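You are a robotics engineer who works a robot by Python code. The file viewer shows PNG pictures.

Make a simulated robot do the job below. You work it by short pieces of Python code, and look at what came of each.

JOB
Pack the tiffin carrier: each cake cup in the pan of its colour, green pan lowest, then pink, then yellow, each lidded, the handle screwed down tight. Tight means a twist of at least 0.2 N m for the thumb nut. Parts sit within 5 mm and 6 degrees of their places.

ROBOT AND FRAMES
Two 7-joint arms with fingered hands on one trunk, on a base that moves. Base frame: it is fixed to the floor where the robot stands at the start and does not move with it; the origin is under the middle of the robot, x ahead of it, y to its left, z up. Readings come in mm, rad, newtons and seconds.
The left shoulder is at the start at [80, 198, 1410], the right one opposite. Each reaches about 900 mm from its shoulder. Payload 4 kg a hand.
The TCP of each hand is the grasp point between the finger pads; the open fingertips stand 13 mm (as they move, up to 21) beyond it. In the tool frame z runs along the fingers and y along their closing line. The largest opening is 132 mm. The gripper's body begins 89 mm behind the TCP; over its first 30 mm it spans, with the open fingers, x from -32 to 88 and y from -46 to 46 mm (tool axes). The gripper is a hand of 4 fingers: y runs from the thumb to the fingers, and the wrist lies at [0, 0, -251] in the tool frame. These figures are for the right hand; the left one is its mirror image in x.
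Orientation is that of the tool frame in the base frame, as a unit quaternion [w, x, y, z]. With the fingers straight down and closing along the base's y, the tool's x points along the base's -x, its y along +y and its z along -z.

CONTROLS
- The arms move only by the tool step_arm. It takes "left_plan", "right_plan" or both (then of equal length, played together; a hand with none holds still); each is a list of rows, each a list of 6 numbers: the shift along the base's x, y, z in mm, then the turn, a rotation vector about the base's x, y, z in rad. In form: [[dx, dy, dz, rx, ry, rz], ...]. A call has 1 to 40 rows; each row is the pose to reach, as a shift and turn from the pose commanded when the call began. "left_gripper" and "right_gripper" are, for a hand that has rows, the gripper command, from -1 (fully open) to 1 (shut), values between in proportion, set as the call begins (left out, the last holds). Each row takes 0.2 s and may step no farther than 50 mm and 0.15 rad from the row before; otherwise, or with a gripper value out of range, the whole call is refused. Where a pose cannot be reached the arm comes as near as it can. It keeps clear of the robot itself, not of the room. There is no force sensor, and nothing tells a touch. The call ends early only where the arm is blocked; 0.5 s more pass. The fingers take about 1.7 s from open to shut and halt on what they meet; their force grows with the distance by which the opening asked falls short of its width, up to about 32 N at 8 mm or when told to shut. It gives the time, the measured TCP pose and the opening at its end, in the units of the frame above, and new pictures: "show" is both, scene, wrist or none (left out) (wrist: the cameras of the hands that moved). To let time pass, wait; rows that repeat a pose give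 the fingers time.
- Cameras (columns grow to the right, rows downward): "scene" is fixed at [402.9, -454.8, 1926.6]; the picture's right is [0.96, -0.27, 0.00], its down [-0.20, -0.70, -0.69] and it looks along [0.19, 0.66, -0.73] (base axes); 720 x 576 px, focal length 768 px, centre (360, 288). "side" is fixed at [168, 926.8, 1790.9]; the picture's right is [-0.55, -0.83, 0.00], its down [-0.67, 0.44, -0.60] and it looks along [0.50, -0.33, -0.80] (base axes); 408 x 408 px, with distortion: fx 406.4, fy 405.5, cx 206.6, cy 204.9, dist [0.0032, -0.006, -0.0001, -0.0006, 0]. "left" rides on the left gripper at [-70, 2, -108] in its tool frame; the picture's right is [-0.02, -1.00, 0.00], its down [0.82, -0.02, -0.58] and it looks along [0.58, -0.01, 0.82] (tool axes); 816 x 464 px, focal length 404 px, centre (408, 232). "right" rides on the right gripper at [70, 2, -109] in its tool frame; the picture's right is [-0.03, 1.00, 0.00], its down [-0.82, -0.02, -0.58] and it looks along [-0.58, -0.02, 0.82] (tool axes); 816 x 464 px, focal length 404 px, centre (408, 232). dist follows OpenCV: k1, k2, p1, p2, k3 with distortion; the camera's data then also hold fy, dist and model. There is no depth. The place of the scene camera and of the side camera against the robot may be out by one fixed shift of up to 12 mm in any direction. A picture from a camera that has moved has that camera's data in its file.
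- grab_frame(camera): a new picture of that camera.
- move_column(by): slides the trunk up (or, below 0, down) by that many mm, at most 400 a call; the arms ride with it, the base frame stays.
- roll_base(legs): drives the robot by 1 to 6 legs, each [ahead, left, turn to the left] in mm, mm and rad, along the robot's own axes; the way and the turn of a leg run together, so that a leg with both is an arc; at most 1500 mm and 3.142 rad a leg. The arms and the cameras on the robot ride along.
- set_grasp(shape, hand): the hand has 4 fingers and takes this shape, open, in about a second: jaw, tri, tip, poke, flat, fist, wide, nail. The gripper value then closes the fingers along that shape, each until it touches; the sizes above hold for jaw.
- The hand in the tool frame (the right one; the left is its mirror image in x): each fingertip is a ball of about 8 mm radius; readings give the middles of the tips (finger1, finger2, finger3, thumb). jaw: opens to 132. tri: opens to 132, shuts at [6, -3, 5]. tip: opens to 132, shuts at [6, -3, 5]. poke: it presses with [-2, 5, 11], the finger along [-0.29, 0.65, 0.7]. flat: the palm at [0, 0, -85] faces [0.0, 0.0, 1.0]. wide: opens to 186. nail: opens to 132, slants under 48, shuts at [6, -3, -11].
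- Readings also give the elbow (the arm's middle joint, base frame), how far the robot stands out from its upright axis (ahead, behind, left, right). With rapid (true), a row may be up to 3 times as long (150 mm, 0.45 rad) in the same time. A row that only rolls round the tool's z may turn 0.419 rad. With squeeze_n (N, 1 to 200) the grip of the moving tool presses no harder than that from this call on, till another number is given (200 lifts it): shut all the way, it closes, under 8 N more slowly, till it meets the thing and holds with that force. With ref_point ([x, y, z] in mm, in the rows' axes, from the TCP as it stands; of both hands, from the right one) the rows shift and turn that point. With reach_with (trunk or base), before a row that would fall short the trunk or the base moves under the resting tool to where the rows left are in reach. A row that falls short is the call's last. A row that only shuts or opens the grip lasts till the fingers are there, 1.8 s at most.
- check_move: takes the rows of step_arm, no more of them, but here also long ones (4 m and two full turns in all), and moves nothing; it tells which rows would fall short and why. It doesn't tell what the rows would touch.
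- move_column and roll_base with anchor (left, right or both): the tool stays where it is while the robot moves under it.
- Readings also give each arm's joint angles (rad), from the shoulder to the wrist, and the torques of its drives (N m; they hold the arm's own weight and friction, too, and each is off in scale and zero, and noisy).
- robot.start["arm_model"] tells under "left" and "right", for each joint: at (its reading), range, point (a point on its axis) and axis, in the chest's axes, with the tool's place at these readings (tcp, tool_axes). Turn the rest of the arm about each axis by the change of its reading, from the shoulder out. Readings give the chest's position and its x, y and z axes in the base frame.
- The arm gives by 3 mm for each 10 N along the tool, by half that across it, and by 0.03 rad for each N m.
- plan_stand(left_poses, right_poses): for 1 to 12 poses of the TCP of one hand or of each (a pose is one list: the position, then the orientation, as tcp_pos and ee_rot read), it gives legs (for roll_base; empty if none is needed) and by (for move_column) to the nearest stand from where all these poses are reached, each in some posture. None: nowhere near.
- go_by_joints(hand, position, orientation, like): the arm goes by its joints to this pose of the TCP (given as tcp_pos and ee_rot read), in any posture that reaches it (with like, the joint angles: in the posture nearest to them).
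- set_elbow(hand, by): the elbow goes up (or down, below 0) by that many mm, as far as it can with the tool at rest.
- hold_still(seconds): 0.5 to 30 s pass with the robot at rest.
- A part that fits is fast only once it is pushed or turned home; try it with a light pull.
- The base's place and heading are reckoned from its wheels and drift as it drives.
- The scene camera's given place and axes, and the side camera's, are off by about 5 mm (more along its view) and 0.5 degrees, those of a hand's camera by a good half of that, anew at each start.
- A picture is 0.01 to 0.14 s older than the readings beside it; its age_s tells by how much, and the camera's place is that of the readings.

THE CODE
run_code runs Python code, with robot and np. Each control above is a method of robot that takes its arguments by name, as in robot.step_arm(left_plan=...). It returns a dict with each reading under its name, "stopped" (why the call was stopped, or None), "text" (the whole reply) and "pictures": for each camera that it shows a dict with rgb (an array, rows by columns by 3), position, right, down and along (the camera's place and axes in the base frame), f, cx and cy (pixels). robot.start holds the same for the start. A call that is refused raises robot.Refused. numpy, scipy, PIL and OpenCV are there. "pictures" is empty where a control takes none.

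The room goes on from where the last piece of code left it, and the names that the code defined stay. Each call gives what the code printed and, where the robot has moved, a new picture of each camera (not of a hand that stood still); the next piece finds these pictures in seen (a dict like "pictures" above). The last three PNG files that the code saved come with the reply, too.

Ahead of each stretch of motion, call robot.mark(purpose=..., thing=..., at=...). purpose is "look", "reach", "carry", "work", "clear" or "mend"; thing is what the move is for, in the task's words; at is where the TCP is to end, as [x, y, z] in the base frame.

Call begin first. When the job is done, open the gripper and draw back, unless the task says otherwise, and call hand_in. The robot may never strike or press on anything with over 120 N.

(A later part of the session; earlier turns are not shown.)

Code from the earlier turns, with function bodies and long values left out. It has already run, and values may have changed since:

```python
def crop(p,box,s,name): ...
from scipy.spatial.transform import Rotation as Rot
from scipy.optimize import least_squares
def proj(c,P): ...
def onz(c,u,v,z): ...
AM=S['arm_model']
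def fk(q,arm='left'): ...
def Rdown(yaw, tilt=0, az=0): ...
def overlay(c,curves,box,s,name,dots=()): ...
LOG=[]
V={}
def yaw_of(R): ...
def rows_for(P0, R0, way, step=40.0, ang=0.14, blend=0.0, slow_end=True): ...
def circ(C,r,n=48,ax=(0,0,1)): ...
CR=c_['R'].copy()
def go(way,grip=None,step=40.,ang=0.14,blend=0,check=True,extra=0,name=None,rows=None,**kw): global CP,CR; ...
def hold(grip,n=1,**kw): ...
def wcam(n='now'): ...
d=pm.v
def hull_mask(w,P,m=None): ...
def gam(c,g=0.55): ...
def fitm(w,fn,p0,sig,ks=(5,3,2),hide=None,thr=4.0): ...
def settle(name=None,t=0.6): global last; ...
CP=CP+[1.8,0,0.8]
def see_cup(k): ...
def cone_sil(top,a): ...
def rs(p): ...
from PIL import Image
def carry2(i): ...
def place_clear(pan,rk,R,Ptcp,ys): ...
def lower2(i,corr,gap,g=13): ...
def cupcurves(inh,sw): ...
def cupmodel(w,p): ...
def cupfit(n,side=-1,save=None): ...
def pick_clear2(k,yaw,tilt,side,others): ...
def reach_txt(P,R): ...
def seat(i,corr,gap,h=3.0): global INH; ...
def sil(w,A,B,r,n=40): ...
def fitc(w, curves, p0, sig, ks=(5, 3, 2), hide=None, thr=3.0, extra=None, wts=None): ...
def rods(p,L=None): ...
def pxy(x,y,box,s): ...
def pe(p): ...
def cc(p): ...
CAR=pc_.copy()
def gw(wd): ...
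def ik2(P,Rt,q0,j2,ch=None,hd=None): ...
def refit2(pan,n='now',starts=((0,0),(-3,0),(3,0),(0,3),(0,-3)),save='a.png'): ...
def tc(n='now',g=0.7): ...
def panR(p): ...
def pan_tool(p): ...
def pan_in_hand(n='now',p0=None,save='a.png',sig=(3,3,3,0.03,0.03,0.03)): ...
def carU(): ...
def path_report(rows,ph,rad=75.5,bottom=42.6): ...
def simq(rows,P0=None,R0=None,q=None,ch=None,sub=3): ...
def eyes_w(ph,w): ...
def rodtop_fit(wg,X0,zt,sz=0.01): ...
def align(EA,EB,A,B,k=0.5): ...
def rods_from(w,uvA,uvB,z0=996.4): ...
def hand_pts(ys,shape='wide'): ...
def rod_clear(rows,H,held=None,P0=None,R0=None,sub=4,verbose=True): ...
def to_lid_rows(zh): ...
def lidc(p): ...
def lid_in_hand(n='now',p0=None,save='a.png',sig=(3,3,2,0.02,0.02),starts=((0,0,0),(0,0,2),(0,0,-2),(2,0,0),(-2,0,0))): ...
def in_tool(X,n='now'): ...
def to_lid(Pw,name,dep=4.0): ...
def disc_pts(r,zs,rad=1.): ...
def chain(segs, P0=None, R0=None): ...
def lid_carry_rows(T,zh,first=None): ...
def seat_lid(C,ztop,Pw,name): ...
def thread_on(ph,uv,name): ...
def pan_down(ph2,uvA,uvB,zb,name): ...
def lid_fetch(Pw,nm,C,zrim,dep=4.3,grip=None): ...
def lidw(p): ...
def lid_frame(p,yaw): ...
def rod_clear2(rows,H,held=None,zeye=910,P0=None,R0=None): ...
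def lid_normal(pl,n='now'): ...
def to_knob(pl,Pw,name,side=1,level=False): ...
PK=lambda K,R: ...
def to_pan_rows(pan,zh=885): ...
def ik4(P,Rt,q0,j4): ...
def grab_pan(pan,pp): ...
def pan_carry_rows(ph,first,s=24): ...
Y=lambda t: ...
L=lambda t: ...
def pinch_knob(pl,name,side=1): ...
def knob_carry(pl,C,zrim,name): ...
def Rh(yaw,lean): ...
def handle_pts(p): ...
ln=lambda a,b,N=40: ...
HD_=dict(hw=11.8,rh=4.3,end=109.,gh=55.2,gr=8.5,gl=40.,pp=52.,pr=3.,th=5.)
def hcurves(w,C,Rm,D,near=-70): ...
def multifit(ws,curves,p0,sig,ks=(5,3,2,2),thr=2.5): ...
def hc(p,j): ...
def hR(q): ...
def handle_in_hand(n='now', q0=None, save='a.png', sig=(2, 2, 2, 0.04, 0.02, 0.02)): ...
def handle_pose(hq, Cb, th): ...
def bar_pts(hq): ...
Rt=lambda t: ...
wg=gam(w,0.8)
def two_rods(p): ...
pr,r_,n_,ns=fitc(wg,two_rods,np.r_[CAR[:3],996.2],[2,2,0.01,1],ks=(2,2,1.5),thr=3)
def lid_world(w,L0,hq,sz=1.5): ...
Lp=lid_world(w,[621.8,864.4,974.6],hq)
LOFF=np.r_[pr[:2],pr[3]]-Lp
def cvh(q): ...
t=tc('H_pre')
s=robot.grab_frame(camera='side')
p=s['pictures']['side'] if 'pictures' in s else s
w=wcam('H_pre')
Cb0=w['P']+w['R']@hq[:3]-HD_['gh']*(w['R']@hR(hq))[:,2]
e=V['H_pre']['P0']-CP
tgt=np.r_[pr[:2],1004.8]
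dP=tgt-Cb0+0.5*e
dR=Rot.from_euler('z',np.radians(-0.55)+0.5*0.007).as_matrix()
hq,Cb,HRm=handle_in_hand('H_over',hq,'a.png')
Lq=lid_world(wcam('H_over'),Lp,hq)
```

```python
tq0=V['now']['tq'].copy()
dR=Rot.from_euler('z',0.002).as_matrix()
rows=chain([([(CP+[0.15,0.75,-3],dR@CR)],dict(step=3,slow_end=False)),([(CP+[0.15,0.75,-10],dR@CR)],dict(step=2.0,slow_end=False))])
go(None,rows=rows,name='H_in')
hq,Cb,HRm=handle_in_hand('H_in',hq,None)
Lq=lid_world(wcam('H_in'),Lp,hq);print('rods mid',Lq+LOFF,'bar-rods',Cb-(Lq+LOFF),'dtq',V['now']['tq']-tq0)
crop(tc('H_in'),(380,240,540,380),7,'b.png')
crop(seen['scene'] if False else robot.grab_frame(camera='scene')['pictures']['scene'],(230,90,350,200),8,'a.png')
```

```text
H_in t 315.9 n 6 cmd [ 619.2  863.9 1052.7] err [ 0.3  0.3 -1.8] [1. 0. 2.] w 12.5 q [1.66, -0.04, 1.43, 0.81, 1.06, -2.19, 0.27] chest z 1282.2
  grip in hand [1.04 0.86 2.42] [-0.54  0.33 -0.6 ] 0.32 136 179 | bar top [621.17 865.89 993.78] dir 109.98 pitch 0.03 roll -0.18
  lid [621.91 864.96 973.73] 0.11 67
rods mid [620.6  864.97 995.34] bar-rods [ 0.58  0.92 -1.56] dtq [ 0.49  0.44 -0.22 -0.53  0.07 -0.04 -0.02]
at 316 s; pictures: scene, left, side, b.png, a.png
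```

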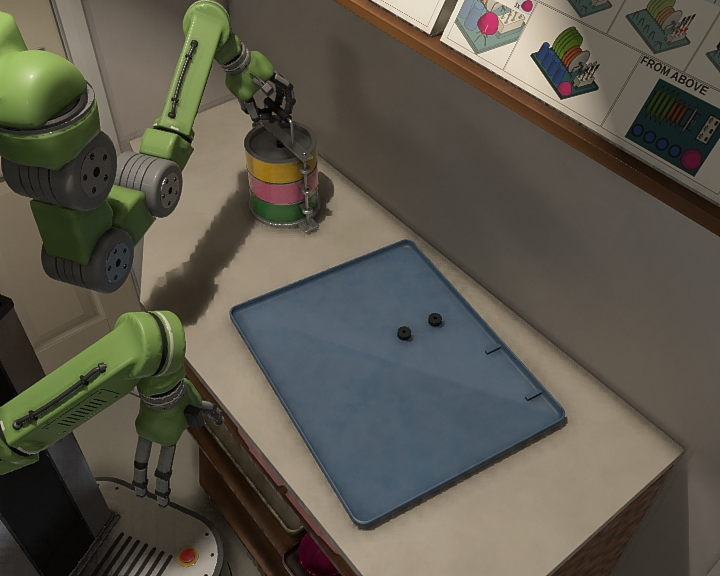

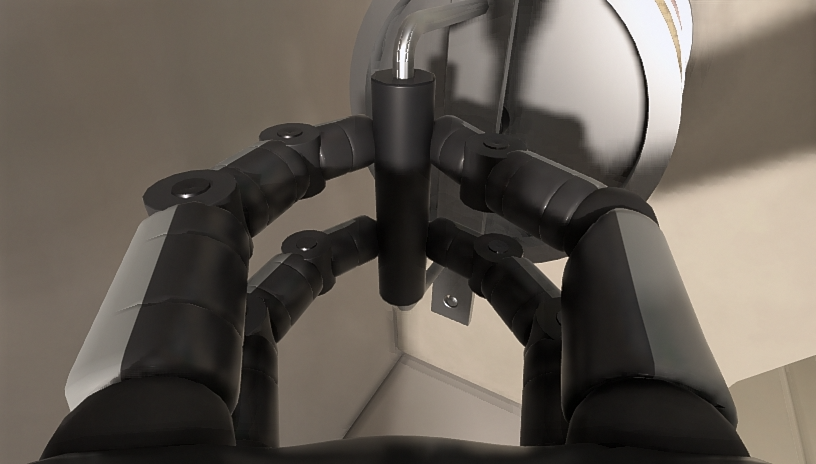

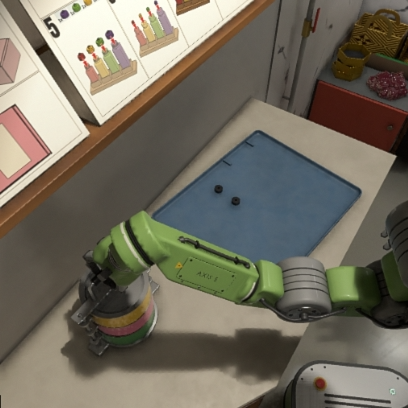

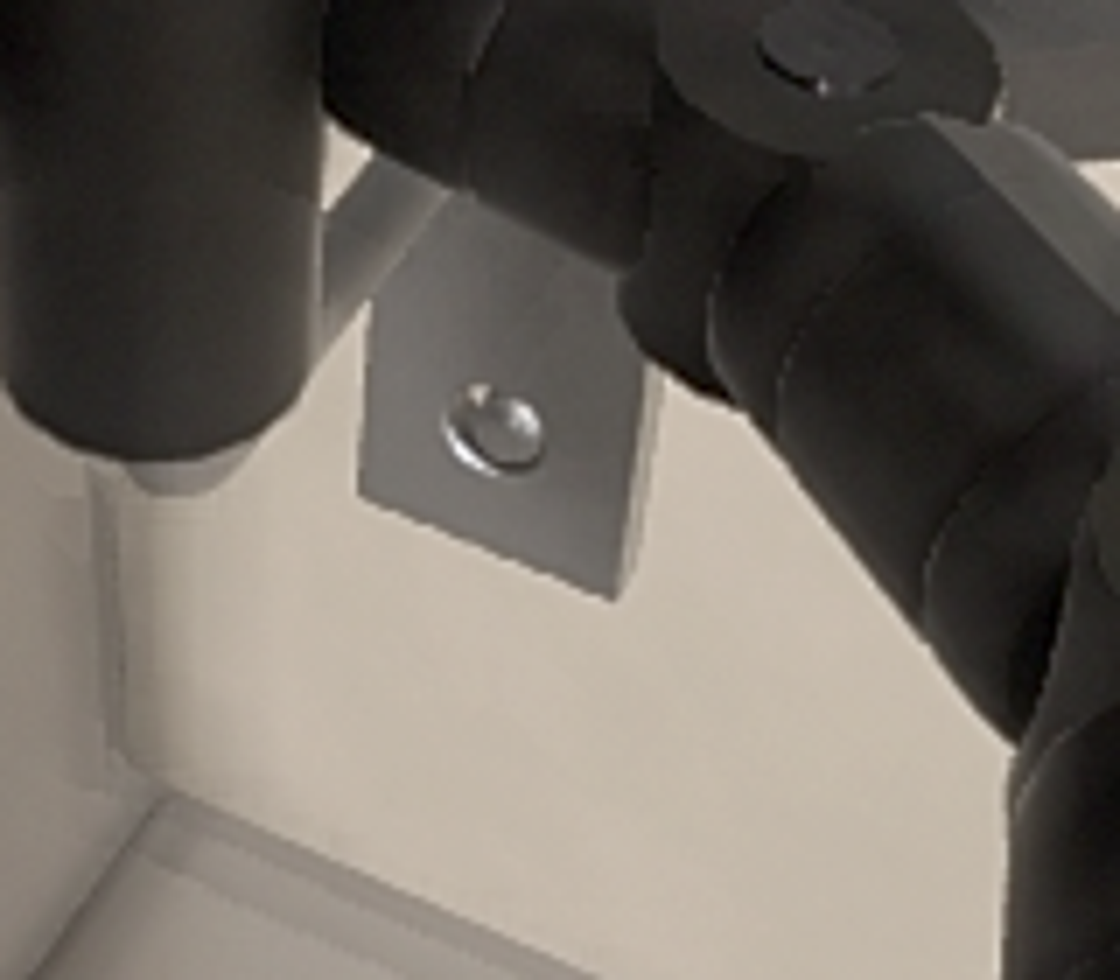

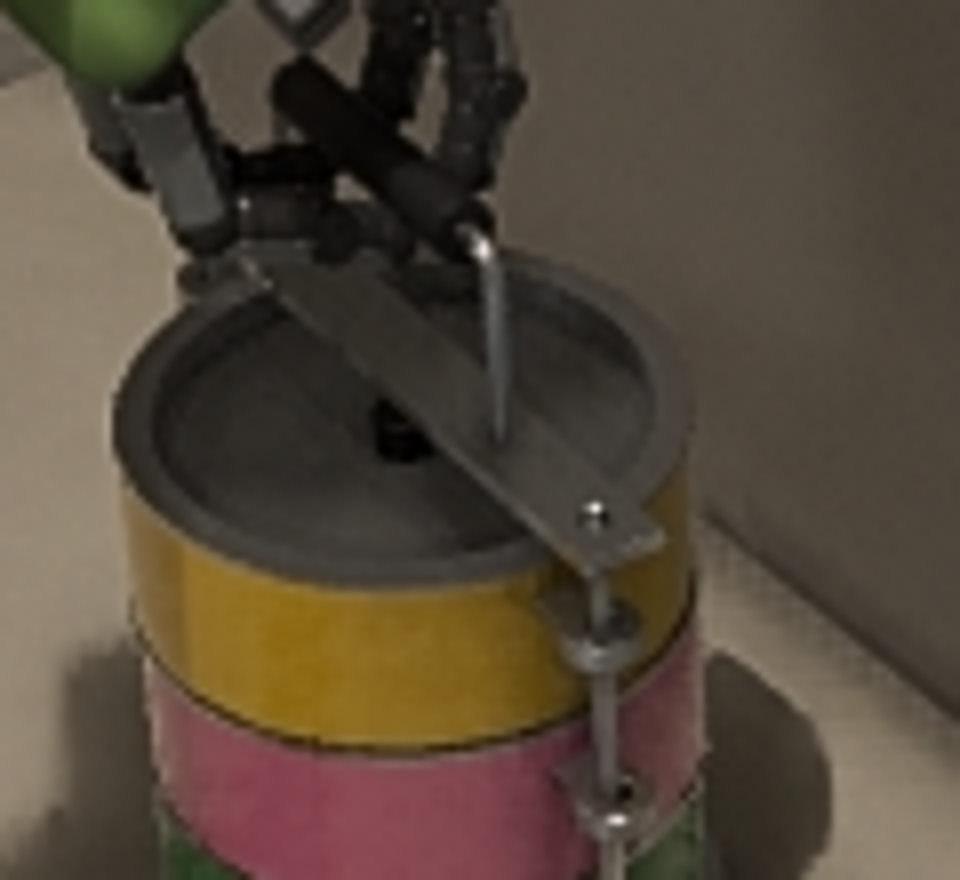

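```python
tq0=V['now']['tq'].copy()
rows=chain([([(CP+[-0.2,-0.4,-11],CR)],dict(step=4,slow_end=False)),([(CP+[-0.2,-0.4,-16],CR)],dict(step=2.5,slow_end=False))])
go(None,rows=rows,name='H_seat')
hq,Cb,HRm=handle_in_hand('H_seat',hq,None)
Lq=lid_world(wcam('H_seat'),Lp,hq);print('bar-lid',Cb-Lq,'dtq',V['now']['tq']-tq0)
crop(tc('H_seat'),(380,240,540,380),7,'b.png')
crop(robot.grab_frame(camera='scene')['pictures']['scene'],(230,90,350,200),8,'a.png')
```

```text
H_seat t 317.3 n 6 cmd [ 619.   863.5 1036.7] err [ 0.7 -1.1 -0. ] [1. 0. 1.] w 12.4 q [1.65, -0.07, 1.41, 0.83, 1.04, -2.15, 0.24] chest z 1282.2
  grip in hand [1.03 0.94 2.34] [-0.38  0.34 -0.51] 0.28 127 164 | bar top [621.23 864.09 979.65] dir 109.83 pitch 0.1 roll -0.03
  lid [622.36 864.52 974.65] 0.13 82
bar-lid [-1.12 -0.43  4.99] dtq [ 0.23 -0.66 -0.9  -1.01 -0.17 -0.08 -0.04]
at 317 s; pictures: scene, left, side, b.png, a.png
```

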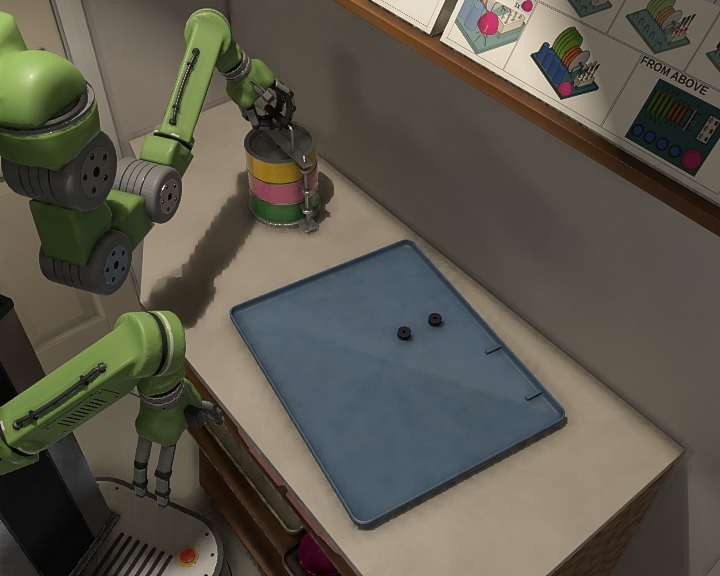

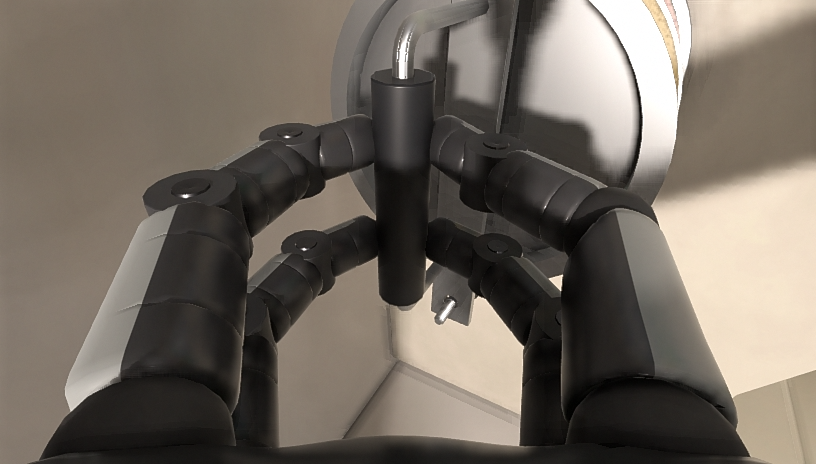

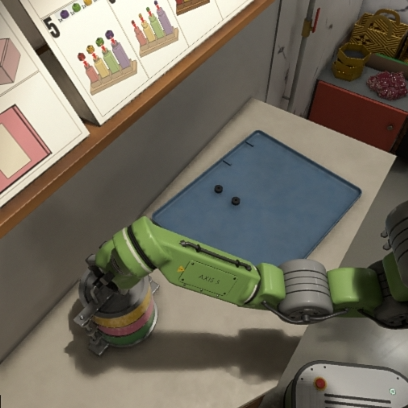

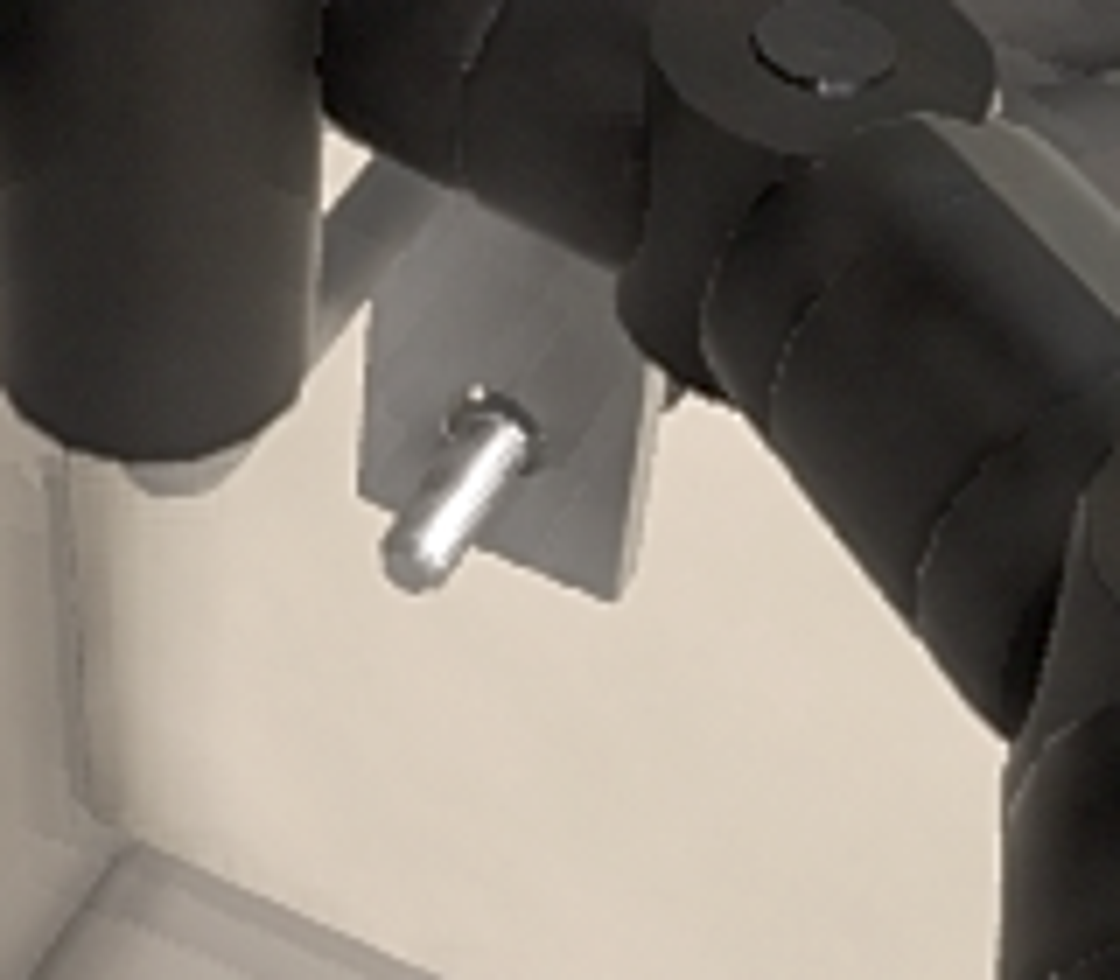

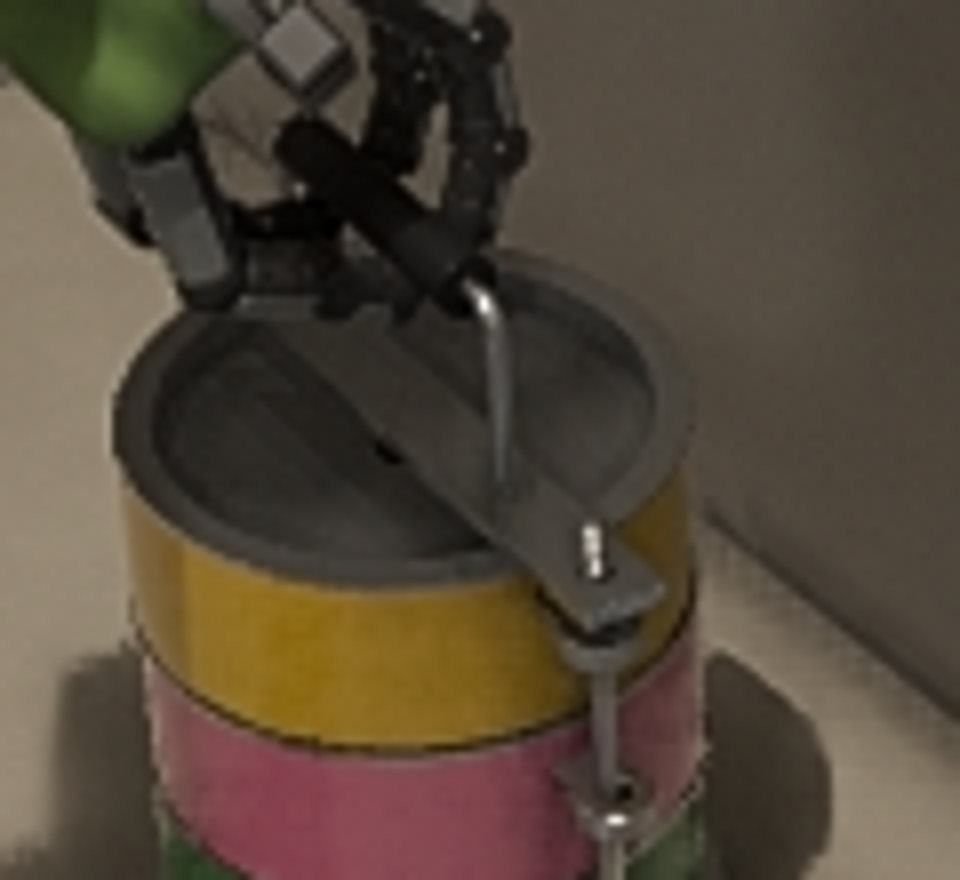

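```python
print(d['nut1'],d['nut2'],last['left_fingertips'],last['chest position'],last['left_elbow'])
Cb_seat=Cb.copy()
RODS=np.r_[620.9,864.9,np.radians(109.9),996.0];A_,B_=rods(RODS);print(A_,B_)
N1=np.array([753,421,815.5])
def pinch_pose(X,yaw,px,pz=4.5,py=0.):
    R=Rdown(yaw);return np.array(X,float)-R@np.array([px,py,pz]),R
P1,R1=pinch_pose(N1+[0,0,1+50],125,18.2)
up=CP-CR[:,2]*42
way=[(up,CR),(np.array([640,720,1060.]),Rh(115,20)),(P1+[-15,40,50],Rdown(124,3,20)),(P1,R1)]
rows=rows_for(CP,CR,way,step=42,blend=30);print(len(rows),robot.check_move(left_plan=rows)['text'])
Q=simq(rows);print(np.round(Q[::2],2));print(np.round(Q[-1],2))
for nm,X,px in(('B',B_,18.2),('A',A_,-18.2)):
    for yw in(177,110,43):
        P,R=pinch_pose(np.r_[X,995],yw,px)
        q,e,ez=ik2(P,R,np.array([1.6,0,1.4,0.8,1.1,-1.7,np.radians(yw-60)]),-0.1);print(nm,yw,np.round(P),np.round(q,2),round(e,1),round(ez))
print(AM['left']['range'])
```

```text
[752.78 421.42] [820.82 437.65] [[-17.6, 14.0, 5.5], [18.3, 14.5, 4.4], [17.3, -12.9, 4.6], [-19.4, -13.5, 5.0]] [63.0, 370.8, 1282.2] [343.6, 599.2, 1110.1]
[588.93 953.21] [652.87 776.59]
15 every row is in reach
left fingertips at the last pose, as now bent (base frame): [[786.0, 400.0, 866.0], [766.0, 429.0, 867.0], [744.0, 414.0, 867.0], [765.0, 383.0, 866.0]]
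[[ 1.67 -0.09  1.49  0.82  1.09 -2.22  0.29]
 [ 1.49 -0.24  1.66  0.85  1.06 -2.37  0.57]
 [ 1.27 -0.29  1.66  0.91  1.04 -2.52  0.9 ]
 [ 1.08 -0.31  1.64  0.86  0.95 -2.49  1.08]
 [ 0.9  -0.24  1.58  0.75  0.89 -2.44  1.24]
 [ 0.76 -0.1   1.46  0.62  0.85 -2.38  1.39]
 [ 0.64  0.1   1.26  0.48  0.8  -2.27  1.48]
 [ 0.58  0.25  1.06  0.42  0.74 -2.15  1.48]]
[ 0.58  0.25  1.06  0.42  0.74 -2.15  1.48]
B 177 [ 671.  776. 1000.] [ 1.34  0.14  1.49  0.33  0.9  -2.39  1.79] 22.8 1163
B 110 [ 659.  759. 1000.] [ 1.32  0.08  1.56  0.33  0.94 -2.44  0.67] 17.3 1163
B 43 [ 640.  764. 1000.] [ 1.36  0.04  1.6   0.33  0.97 -2.48 -0.5 ] 13.6 1163
A 177 [ 571.  954. 1000.] [ 1.69  0.32  1.29  0.33  0.79 -2.23  1.32] 40.4 1166
A 110 [ 583.  970. 1000.] [ 1.69  0.38  1.22  0.33  0.76 -2.17  0.12] 46.4 1167
A 43 [ 602.  966. 1000.] [ 1.66  0.4   1.19  0.33  0.75 -2.15 -1.03] 48.6 1168
[[-1.8675, 1.8675], [-1.15192, 2.16421], [-0.45379, 1.65806], [0.03491, 2.56563], [-2.86234, 2.86234], [-2.86234, 2.86234], [-3.00197, 3.00197]]
at 317 s; pictures: scene, side
```

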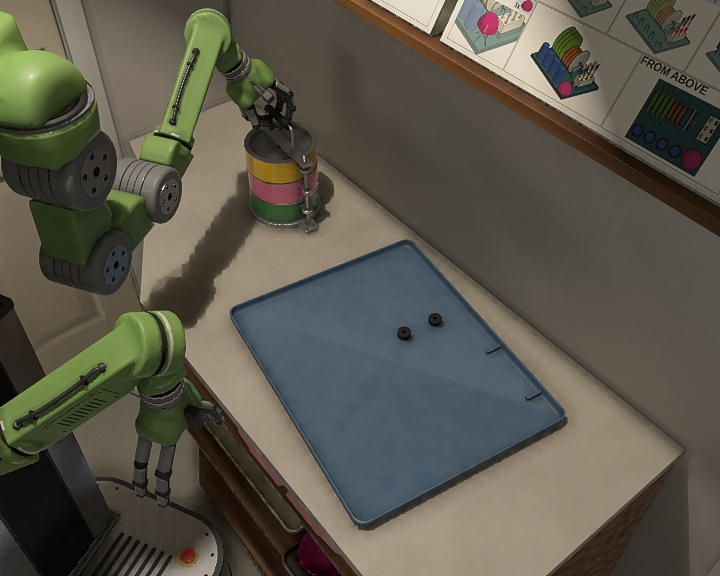

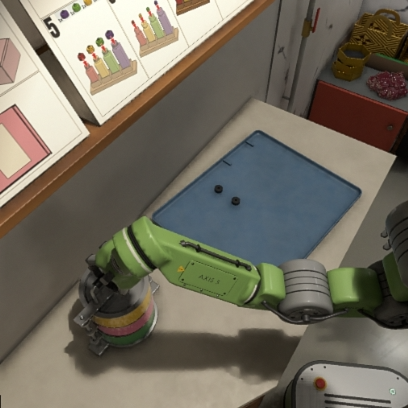

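```python
for n in['L3_grip','L3_over','L3_in','H_up','H_hov','H_grip','H_pre']: print(n,np.round(V[n]['CP']),round(yaw_of(V[n]['CR']),1),np.round(V[n]['CR'][:,2],2),np.round(V[n]['q'],2))
print([ (l['time_s'],l['chest position'][2]) for l in LOG[-16:]])
print(np.round(AM['left']['point'],1),np.round(AM['left']['axis'],2),AM['left']['at'])
def ikf(P,Rt,q0,chz,wt=1.0):
    ch=np.array(last['chest position']);ch[2]=chz;hd=last['robot x, y, heading'][2]
    Rc=Rot.from_euler('z',hd).as_matrix();Pc=Rc.T@(np.array(P)-ch);Rr=Rc.T@Rt;rg=np.array(AM['left']['range'])
    def f(q):
        p,R,_=fk(q);return np.r_[p-Pc,200*Rot.from_matrix(R@Rr.T).as_rotvec(),wt*(q-q0)]
    r=least_squares(f,np.clip(q0,rg[:,0]+1e-3,rg[:,1]-1e-3),bounds=(rg[:,0],rg[:,1]));return r.x,np.linalg.norm(r.fun[:6]),fk(r.x)[2][3][2]+ch[2]
for chz in(1282,1350,1400,1450,1500):
  for nm,X,px in(('B',B_,18.2),('A',A_,-18.2)):
    for yw in(177,43):
        P,R=pinch_pose(np.r_[X,995],yw,px)
        q,e,ez=ikf(P,R,np.array([1.4,0,1.4,0.8,1.0,-2.2,np.radians(yw-70)]),chz);print(chz,nm,yw,np.round(P),np.round(q,2),round(e,1),round(ez))
```

```text
L3_grip [779. 533. 821.] 103.0 [-0. -0. -1.] [ 0.82  0.55  0.44  0.34  0.46 -1.57  0.58]
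L3_over [627. 847. 994.] 103.0 [-0. -0. -1.] [ 1.49  0.34  0.95  0.49  0.8  -2.23  0.24]
L3_in [626. 846. 979.] 103.0 [-0. -0. -1.] [ 1.48  0.33  0.92  0.51  0.77 -2.19  0.21]
H_up [ 898.  279. 1003.] 103.1 [ 0.49  0.11 -0.87] [ 0.3   0.56  0.71  0.42  0.12 -1.5   1.09]
H_hov [896. 277. 909.] 102.8 [ 0.49  0.11 -0.87] [ 0.3   0.56  0.68  0.44  0.13 -1.5   1.09]
H_grip [916. 284. 878.] 103.3 [ 0.49  0.12 -0.87] [ 0.33  0.7   0.5   0.37  0.06 -1.35  1.06]
H_pre [ 658.  829. 1066.] 109.4 [ 0.47  0.16 -0.87] [ 1.53 -0.03  1.45  0.81  1.01 -2.19  0.38]
[(288.3, 1391.4), (289.6, 1390.5), (291.0, 1390.4), (294.9, 1386.0), (296.1, 1386.1), (296.6, 1386.1), (297.9, 1386.7), (301.6, 1380.1), (303.2, 1291.7), (304.3, 1291.6), (306.5, 1291.1), (308.1, 1291.1), (312.3, 1283.6), (314.2, 1282.2), (315.9, 1282.2), (317.3, 1282.2)]
[[  78.5  196.3  100.4]
 [  78.6  196.4    0.4]
 [   3.   125.1 -131.5]
 [ 102.6  218.9 -235.2]
 [ 178.3  290.2 -229.8]
 [ 317.1  420.9 -147.9]
 [ 317.2  421.  -217.9]] [[-0.   -0.    1.  ]
 [ 0.69 -0.73  0.  ]
 [ 0.69 -0.73  0.  ]
 [ 0.69 -0.73  0.  ]
 [-0.67 -0.63 -0.39]
 [-0.26 -0.83  0.5 ]
 [-0.   -0.    1.  ]] [0.75538, -0.66881, 1.37881, 1.26536, 1.06395, -2.60072, 1.87937]
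1282 B 177 [ 671.  776. 1000.] [ 1.34  0.35  1.26  0.34  1.04 -2.57  1.93] 0.0 1168
1282 B 43 [ 640.  764. 1000.] [ 1.36  0.17  1.46  0.35  1.08 -2.62 -0.39] 0.0 1162
1282 A 177 [ 571.  954. 1000.] [ 1.69  0.73  0.79  0.39  0.95 -2.46  1.48] 0.0 1184
1282 A 43 [ 602.  966. 1000.] [ 1.66  0.93  0.55  0.36  0.86 -2.34 -0.91] 0.0 1203
1350 B 177 [ 671.  776. 1000.] [ 1.34  0.28  1.1   0.49  0.91 -2.4   1.8 ] 0.0 1193
1350 B 43 [ 640.  764. 1000.] [ 1.36  0.1   1.26  0.55  0.95 -2.46 -0.52] 0.0 1184
1350 A 177 [ 571.  954. 1000.] [ 1.69  0.67  0.69  0.44  0.81 -2.25  1.34] 0.0 1218
1350 A 43 [ 602.  966. 1000.] [ 1.66  0.88  0.46  0.38  0.74 -2.13 -1.04] 0.0 1241
1400 B 177 [ 671.  776. 1000.] [ 1.34  0.27  0.98  0.54  0.8  -2.24  1.69] 0.0 1220
1400 B 43 [ 640.  764. 1000.] [ 1.36  0.08  1.13  0.62  0.85 -2.31 -0.62] 0.0 1208
1400 A 177 [ 571.  954. 1000.] [ 1.69  0.66  0.59  0.44  0.71 -2.09  1.24] 0.0 1249
1400 A 43 [ 602.  966. 1000.] [ 1.66  0.9   0.33  0.37  0.64 -1.97 -1.13] 0.0 1275
1450 B 177 [ 671.  776. 1000.] [ 1.34  0.27  0.86  0.55  0.71 -2.08  1.59] 0.0 1251
1450 B 43 [ 640.  764. 1000.] [ 1.36  0.09  1.    0.63  0.74 -2.15 -0.73] 0.0 1238
1450 A 177 [ 571.  954. 1000.] [ 1.69  0.7   0.45  0.42  0.62 -1.91  1.15] 0.0 1287
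1450 A 43 [ 602.  966. 1000.] [ 1.66  1.01  0.1   0.34  0.54 -1.76 -1.23] 0.1 1320
1500 B 177 [ 671.  776. 1000.] [ 1.34  0.31  0.73  0.52  0.61 -1.91  1.5 ] 0.0 1288
1500 B 43 [ 640.  764. 1000.] [ 1.36  0.13  0.87  0.61  0.65 -1.97 -0.82] 0.0 1274
1500 A 177 [ 571.  954. 1000.] [ 1.69  0.81  0.24  0.38  0.52 -1.71  1.05] 0.0 1332
1500 A 43 [ 602.  966. 1000.] [ 1.66  1.17 -0.21  0.33  0.44 -1.51 -1.34] 7.1 1370
at 317 s; pictures: none, as the robot has not moved
```

```python
N2=np.r_[d['nut2'],815.5];N1=np.r_[d['nut1'],815.5]
for yw in(40,60,80,100):
    P,R=pinch_pose(N2+[0,0,1],yw,18.2)
    q,e,ez=ikf(P,R,np.array([0.58,0.25,1.06,0.42,0.74,-2.15,0.3]),1282);print(yw,np.round(P),np.round(q,2),round(e,1),round(ez))
for chz in(1350,1390):
  for yw in(120,150,175):
    P,R=pinch_pose(N1+[0,0,1],yw,-18.2)
    q,e,ez=ikf(P,R,np.array([0.58,0.25,1.06,0.42,0.74,-2.15,1.5]),chz);print('nut1',chz,yw,np.round(P),np.round(q,2),round(e,1),round(ez))
P1,R1=pinch_pose(N2+[0,0,1+42],60,18.2)
up=CP-CR[:,2]*42
way=[(up,CR),(np.array([650,720,1060.]),Rh(100,24)),(P1+[-18,40,55],Rdown(64,3,0)),(P1,R1)]
rows=rows_for(CP,CR,way,step=42,blend=30);print(len(rows),robot.check_move(left_plan=rows)['text'])
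Q=simq(rows);print(np.round(Q[::2],2));print(np.round(Q[-1],2))
u_=np.array([np.cos(RODS[2]),np.sin(RODS[2]),0]);Cbar=np.r_[RODS[:2],979.8]
def handle_spheres(Cbar=Cbar,u_=u_):
    o=[np.r_[Cbar+t*u_+[0,0,55.4],8.6] for t in np.linspace(-34,34,18)]
    for sg in(1,-1):
        o+=[np.r_[Cbar+sg*38*u_+[0,0,55.4]+5.5*(np.cos(a)*np.array([0,0,1])+np.sin(a)*np.cross(u_,[0,0,1])),3.1] for a in np.linspace(0,6.28,10)]
        o+=[np.r_[Cbar+sg*51.6*u_+[0,0,z],2.9] for z in np.linspace(0,47,16)]
        o+=[np.r_[Cbar+sg*(43+8.6*np.cos(a))*u_+[0,0,47+8.4*np.sin(a)],2.9] for a in np.linspace(0,1.57,5)]
    return np.array(o)
def clear_of(rows,H,S,P0=None,R0=None):
    P0=CP if P0 is None else P0;R0=CR if R0 is None else R0;o=[]
    for r_ in rows:
        R=Rot.from_rotvec(r_[3:]).as_matrix()@R0;p=P0+r_[:3]+H[:,:3]@R.T
        o.append((np.linalg.norm(p[:,None]-S[None,:,:3],axis=2)-H[:,3][:,None]-S[None,:,3]).min())
    return np.round(o,0)
HS=handle_spheres();print(clear_of(rows,hand_pts([33]*4,'jaw'),HS))
```

```text
40 [807. 426. 821.] [ 0.63  0.52  0.66  0.39  0.62 -1.92 -0.18] 0.0 1107
60 [812. 422. 821.] [ 0.62  0.56  0.65  0.34  0.6  -1.88  0.16] 0.0 1114
80 [818. 420. 821.] [ 0.62  0.61  0.62  0.3   0.59 -1.85  0.5 ] 0.0 1122
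100 [824. 420. 821.] [ 0.62  0.66  0.58  0.26  0.57 -1.81  0.83] 0.0 1129
nut1 1350 120 [744. 437. 821.] [ 0.64  0.18  0.83  0.5   0.58 -1.83  1.16] 0.0 1126
nut1 1350 150 [737. 431. 821.] [ 0.63  0.14  0.9   0.46  0.57 -1.81  1.69] 0.0 1130
nut1 1350 175 [735. 423. 821.] [ 0.61  0.12  0.94  0.42  0.56 -1.79  2.14] 0.0 1135
nut1 1390 120 [744. 437. 821.] [ 0.64  0.25  0.69  0.46  0.51 -1.68  1.1 ] 0.0 1158
nut1 1390 150 [737. 431. 821.] [ 0.63  0.21  0.75  0.43  0.51 -1.68  1.63] 0.0 1160
nut1 1390 175 [735. 423. 821.] [ 0.61  0.2   0.79  0.4   0.5  -1.66  2.08] 0.0 1164
15 every row is in reach
left fingertips at the last pose, as now bent (base frame): [[816.0, 400.0, 858.0], [834.0, 431.0, 859.0], [810.0, 444.0, 859.0], [792.0, 412.0, 858.0]]
[[ 1.67 -0.09  1.49  0.82  1.09 -2.22  0.3 ]
 [ 1.52 -0.24  1.64  0.85  1.12 -2.34  0.42]
 [ 1.33 -0.3   1.66  0.9   1.1  -2.41  0.53]
 [ 1.13 -0.25  1.58  0.85  1.02 -2.4   0.52]
 [ 0.96 -0.11  1.44  0.75  0.95 -2.38  0.5 ]
 [ 0.8   0.1   1.25  0.62  0.88 -2.33  0.45]
 [ 0.68  0.37  0.95  0.49  0.79 -2.22  0.35]
 [ 0.62  0.55  0.7   0.42  0.69 -2.06  0.26]]
[ 0.62  0.55  0.7   0.42  0.69 -2.06  0.26]
[ 22.  30.  33.  56.  83. 112. 141. 169. 199. 231. 264. 299. 332. 361. 373.]
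at 317 s; pictures: scene, side
```

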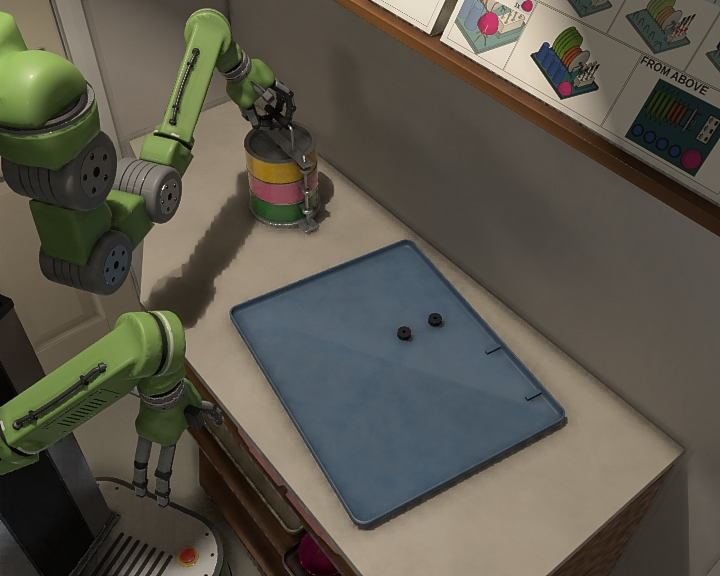

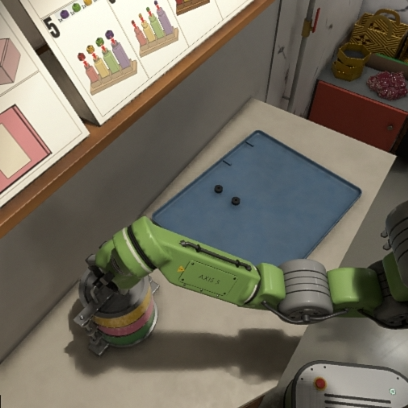

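```python
robot.mark(purpose='clear',thing='handle',at=[float(x) for x in up])
r=hold(gw(50),n=1,name='H_rel',squeeze_n=18);print(r['left_fingertips'])
tp=np.array(r['left_fingertips']);assert (abs(tp[:,1])>26).all()
robot.mark(purpose='reach',thing='thumb nut',at=[float(x) for x in pinch_pose(N2+[0,0,1],60,18.2)[0]])
go(None,rows=rows,name='N2_hov');settle()
w=wcam('N2_hov');uv=proj(w,np.array([np.r_[N2[:2],820.5],np.r_[N1[:2],820.5]]));print(uv,last['left_fingertips'])
t=tc('N2_hov',0.5);u0,v0=[int(x) for x in uv[0]];crop(t,(u0-60,v0-60,u0+60,v0+60),8,'a.png')
crop(robot.grab_frame(camera='scene')['pictures']['scene'],(230,90,350,240),7,'b.png')
```

```text
H_rel t 318.7 n 1 cmd [ 619.   863.5 1036.7] err [-0.3 -0.9 -1.7] [ 1. -1.  2.] w 49.2 q [1.65, -0.07, 1.41, 0.83, 1.04, -2.15, 0.24] chest z 1282.2
[[-18.9, 32.8, 4.8], [18.5, 32.9, 4.9], [17.0, -32.6, 5.4], [-18.2, -33.0, 4.6]]
N2_hov t 322.3 n 15 cmd [811.7 421.9 863. ] err [ 1.  -0.4 -1.3] [-2. -6.  3.] w 49.9 q [0.62, 0.53, 0.7, 0.48, 0.72, -2.11, 0.29] chest z 1275.1
  settled t 322.3 moved [0. 0. 0.] err [ 1.  -0.4 -1.3] [-2. -6.  3.] w 49.9
[[407.48 188.56]
 [550.11  76.34]] [[-18.9, 32.8, 4.8], [18.5, 32.9, 4.9], [17.0, -32.6, 5.4], [-18.2, -33.0, 4.6]]
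at 322 s; pictures: scene, left, side, a.png, b.png
```

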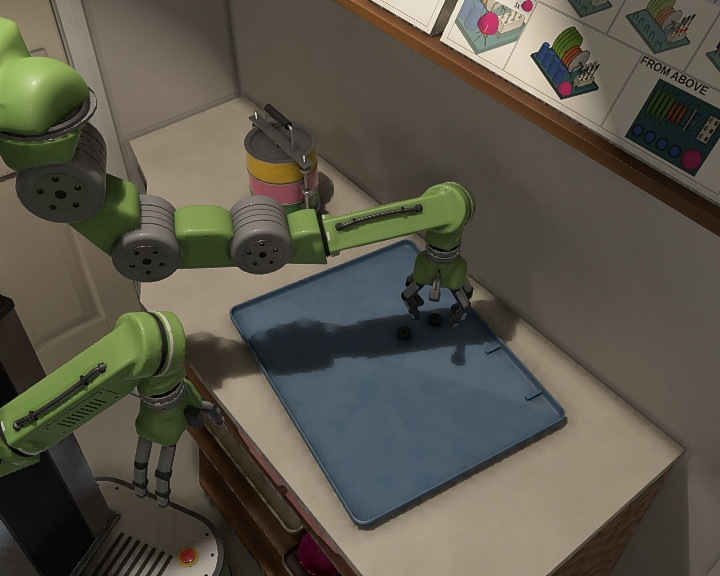

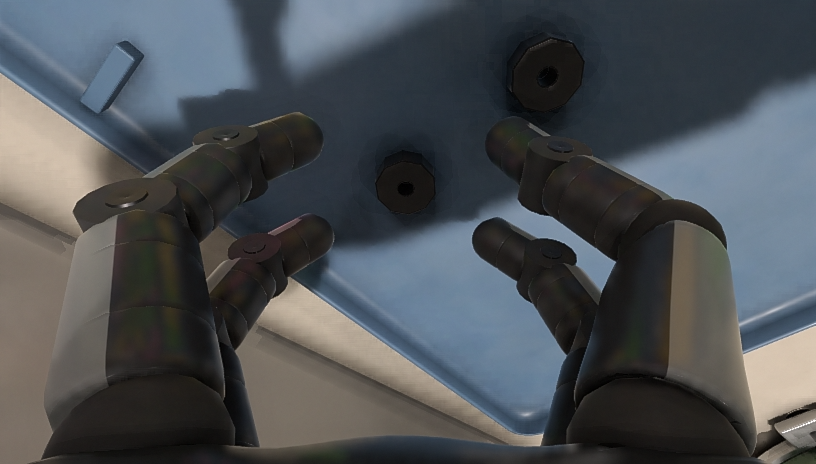

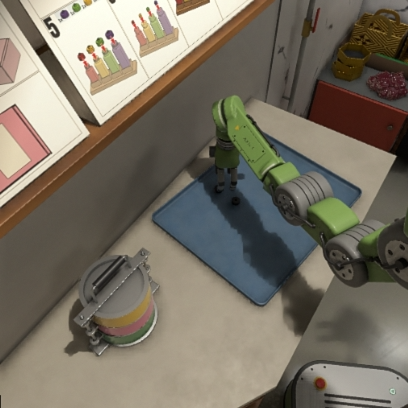

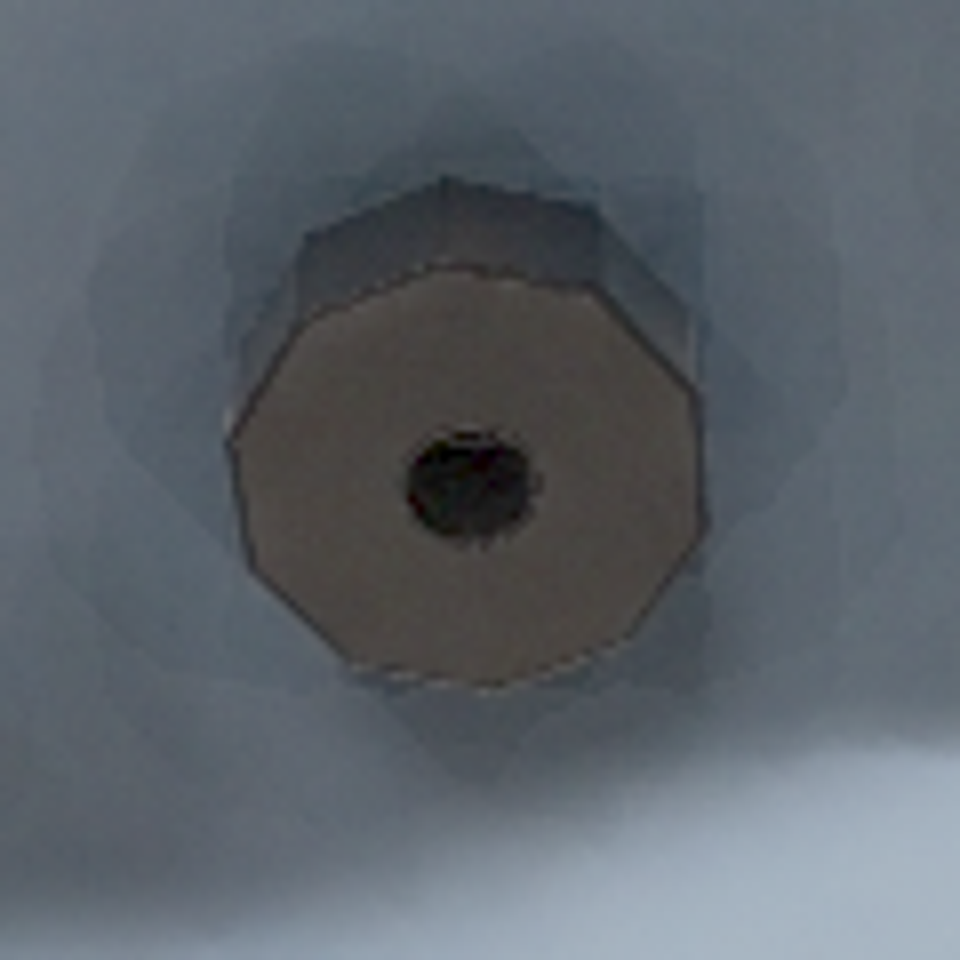

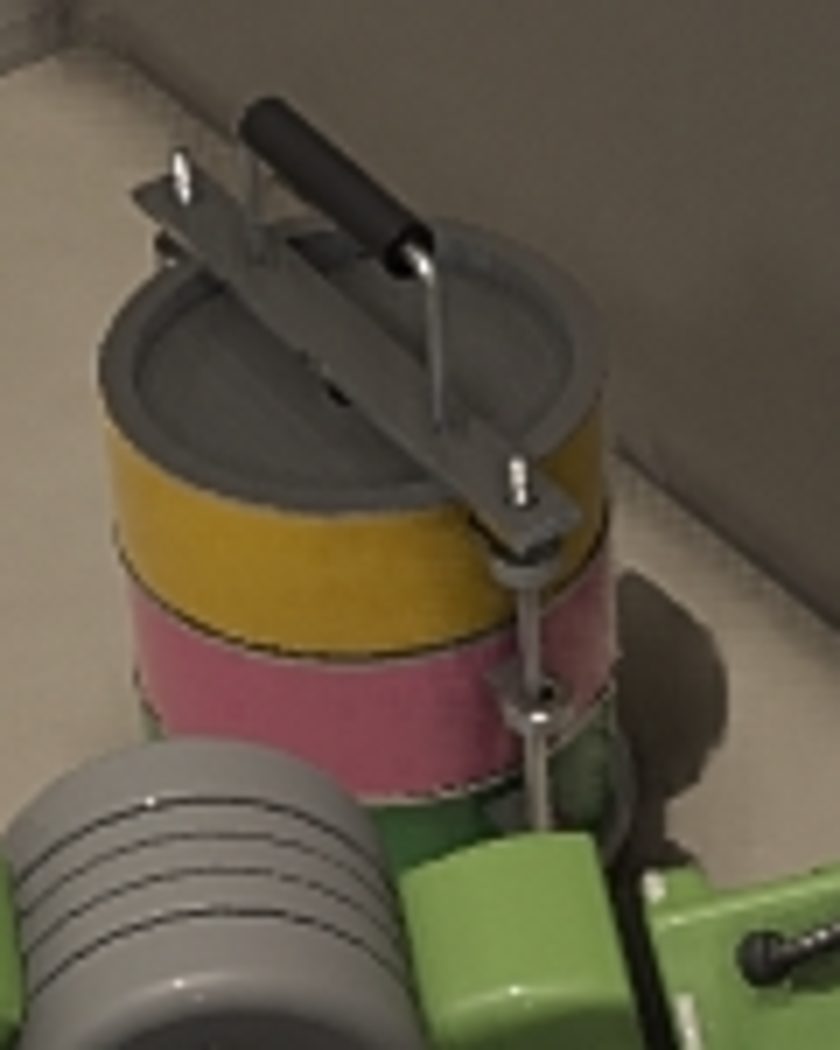

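```python
w=wcam('N2_hov')
top=np.array([(447,265),(597,285),(697,393),(706,528),(630,642),(492,690),(347,662),(250,570),(229,443),(303,323)])/8+[u0-60,v0-60]
bot=np.array([(447,178),(597,205),(305,237)])/8+[u0-60,v0-60]
X=np.array([onz(w,a,b,820.5) for a,b in top]);c_=X.mean(0);print(c_,np.round(np.linalg.norm(X-c_,axis=1),2),np.round(np.degrees(np.arctan2(*(X-c_)[:,1::-1].T)),1))
def corners(C,ph,r,Rm=np.eye(3)):
    a=ph+np.radians(36)*np.arange(10);return np.array(C)+r*np.c_[np.cos(a),np.sin(a),0*a]@Rm.T
ph0=np.arctan2(*(X[0]-c_)[1::-1]);sg=np.sign(np.cross(X[0]-c_,X[1]-c_)[2]);print(sg)
def f(p):
    K=corners([p[0],p[1],820.5],p[2],p[3]);idx=(int(sg)*np.arange(10))%10;K=K[idx]
    return np.r_[(proj(w,K)-top).ravel(),(proj(w,K[[0,1,9]]-[0,0,p[4]])-bot).ravel()]
s=least_squares(f,[c_[0],c_[1],ph0,13.3,9]);print(s.x,np.degrees(s.x[2])%36,np.std(s.fun))
t=tc('N2_hov',0.45);crop(t,(490,20,610,130),8,'a.png')
```

```text
[821.51 437.31 820.5 ] [13.01 13.58 13.3  13.14 13.38 13.25 13.29 13.24 13.13 12.97] [-113.6 -147.8  176.3  139.8  103.2   66.7   30.1   -4.6  -39.6  -76.5]
-1.0
[821.49 437.31  -1.97  13.26  10.26] 31.3682042117063 0.38016332564102506
at 322 s; pictures: a.png
```

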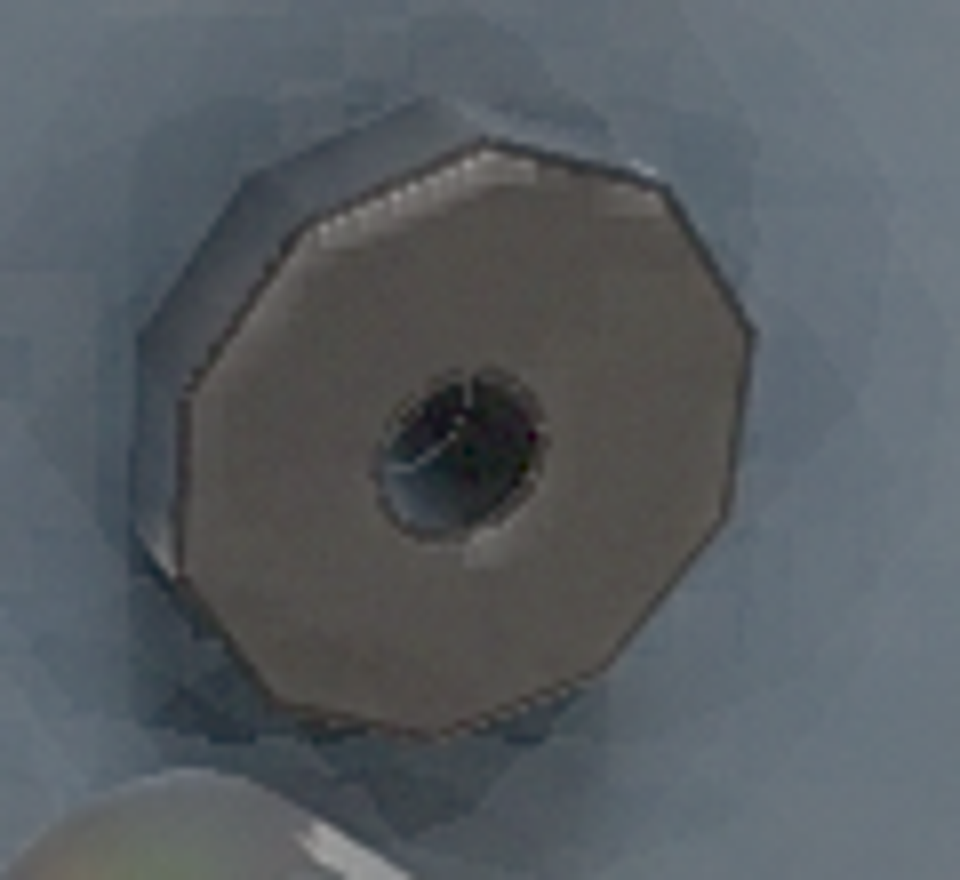

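```python
top1=np.array([(484,140),(663,186),(756,333),(727,517),(606,672),(437,742),(277,700),(181,573),(186,403),(305,230)])/8+[490,20]
X=np.array([onz(w,a,b,820.5) for a,b in top1]);c1=X.mean(0);an=np.degrees(np.arctan2(*(X-c1)[:,1::-1].T));print(c1,np.round(np.linalg.norm(X-c1,axis=1),2),np.round(an%36,1))
N1=np.r_[c1[:2],815.5];N2=np.r_[s.x[:2],815.5]
P,R=pinch_pose(N2+[0,0,1.0],67.4,18.2)
e=V['now']['P0']-CP
go([(P-0.3*e+[0,0,0.3],R)],grip=gw(44),step=14,name='N2_at');settle()
def nut_curves(C,ph,Rm=np.eye(3),r=13.26,h=10.3,cam=None):
    K=corners(C,ph,r,Rm);o=[ln(K[i]+0.12*(K[(i+1)%10]-K[i]),K[i]+0.88*(K[(i+1)%10]-K[i]),8) for i in range(10)]
    if cam is not None:
        for i in range(10):
            m=0.5*(K[i]+K[(i+1)%10]);nrm=(m-C)/np.linalg.norm(m-C)
            if i in cam: o.append(o[i]-h*Rm[:,2])
    return o+[circ(C,3.35,24,ax=Rm[:,2])]
def vis_faces(w,C,ph,Rm=np.eye(3)):
    K=corners(C,ph,13.26,Rm);o=[]
    for i in range(10):
        m=0.5*(K[i]+K[(i+1)%10]);nrm=(m-C)/np.linalg.norm(m-C);v=w['position']-m
        if nrm@v/np.linalg.norm(v)>0.15: o.append(i)
    return o
def nut_fit(n,C0,ph0,sz=1.0,save='a.png',g=0.5,tries=((0,0,0),(1.2,0,0),(-1.2,0,0),(0,1.2,0),(0,-1.2,0)),sph=0.15,box=None):
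    w=wcam(n);wm=gam(w,g);wm.pop('sm',None);vf=vis_faces(w,np.array(C0),ph0)
    cv=lambda p:nut_curves(p[:3],p[3],cam=vf)
    o=[fitc(wm,cv,np.r_[np.array(C0)+s_,ph0],[2,2,sz,sph],ks=(4,3,2),thr=1.5) for s_ in tries]
    p,r_,n_,_=max(o,key=lambda x:x[2]);print('  nut top',p[:3],'ph',round(np.degrees(p[3])%36,1),r_,n_,'in tool',in_tool(p[:3],n))
    if save:
        u,v=[int(x) for x in proj(w,p[:3])[0]];overlay(wm,[(c_,(255,0,0)) for c_ in cv(p)],box or (u-80,v-70,u+80,v+60),7,save)
    return p
pn=nut_fit('N2_at',N2+[0,0,5],np.radians(31.4));print(last['left_fingertips'])
```

```text
[753.68 421.26 820.5 ] [13.33 13.13 13.23 13.05 13.19 13.26 12.91 13.04 13.08 13.  ] [32.5 31.7 31.4 31.8 31.5 32.  31.2 31.  33.1 31.8]
N2_at t 323.6 n 4 cmd [814.2 420.6 821.7] err [ 2.1  0.5 -0.4] [ 4. -1.  8.] w 43.0 q [0.62, 0.58, 0.58, 0.45, 0.63, -1.96, 0.34] chest z 1275.1
  settled t 323.6 moved [0. 0. 0.] err [ 2.1  0.5 -0.4] [ 4. -1.  8.] w 43.0
  nut top [822.05 436.6  821.64] ph 31.2 0.36 107 in tool [16.44 -0.48 -0.27]
[[-18.4, 29.5, 4.7], [17.7, 29.7, 4.8], [17.8, -29.5, 5.0], [-19.2, -29.3, 4.5]]
at 324 s; pictures: scene, left, side, a.png
```

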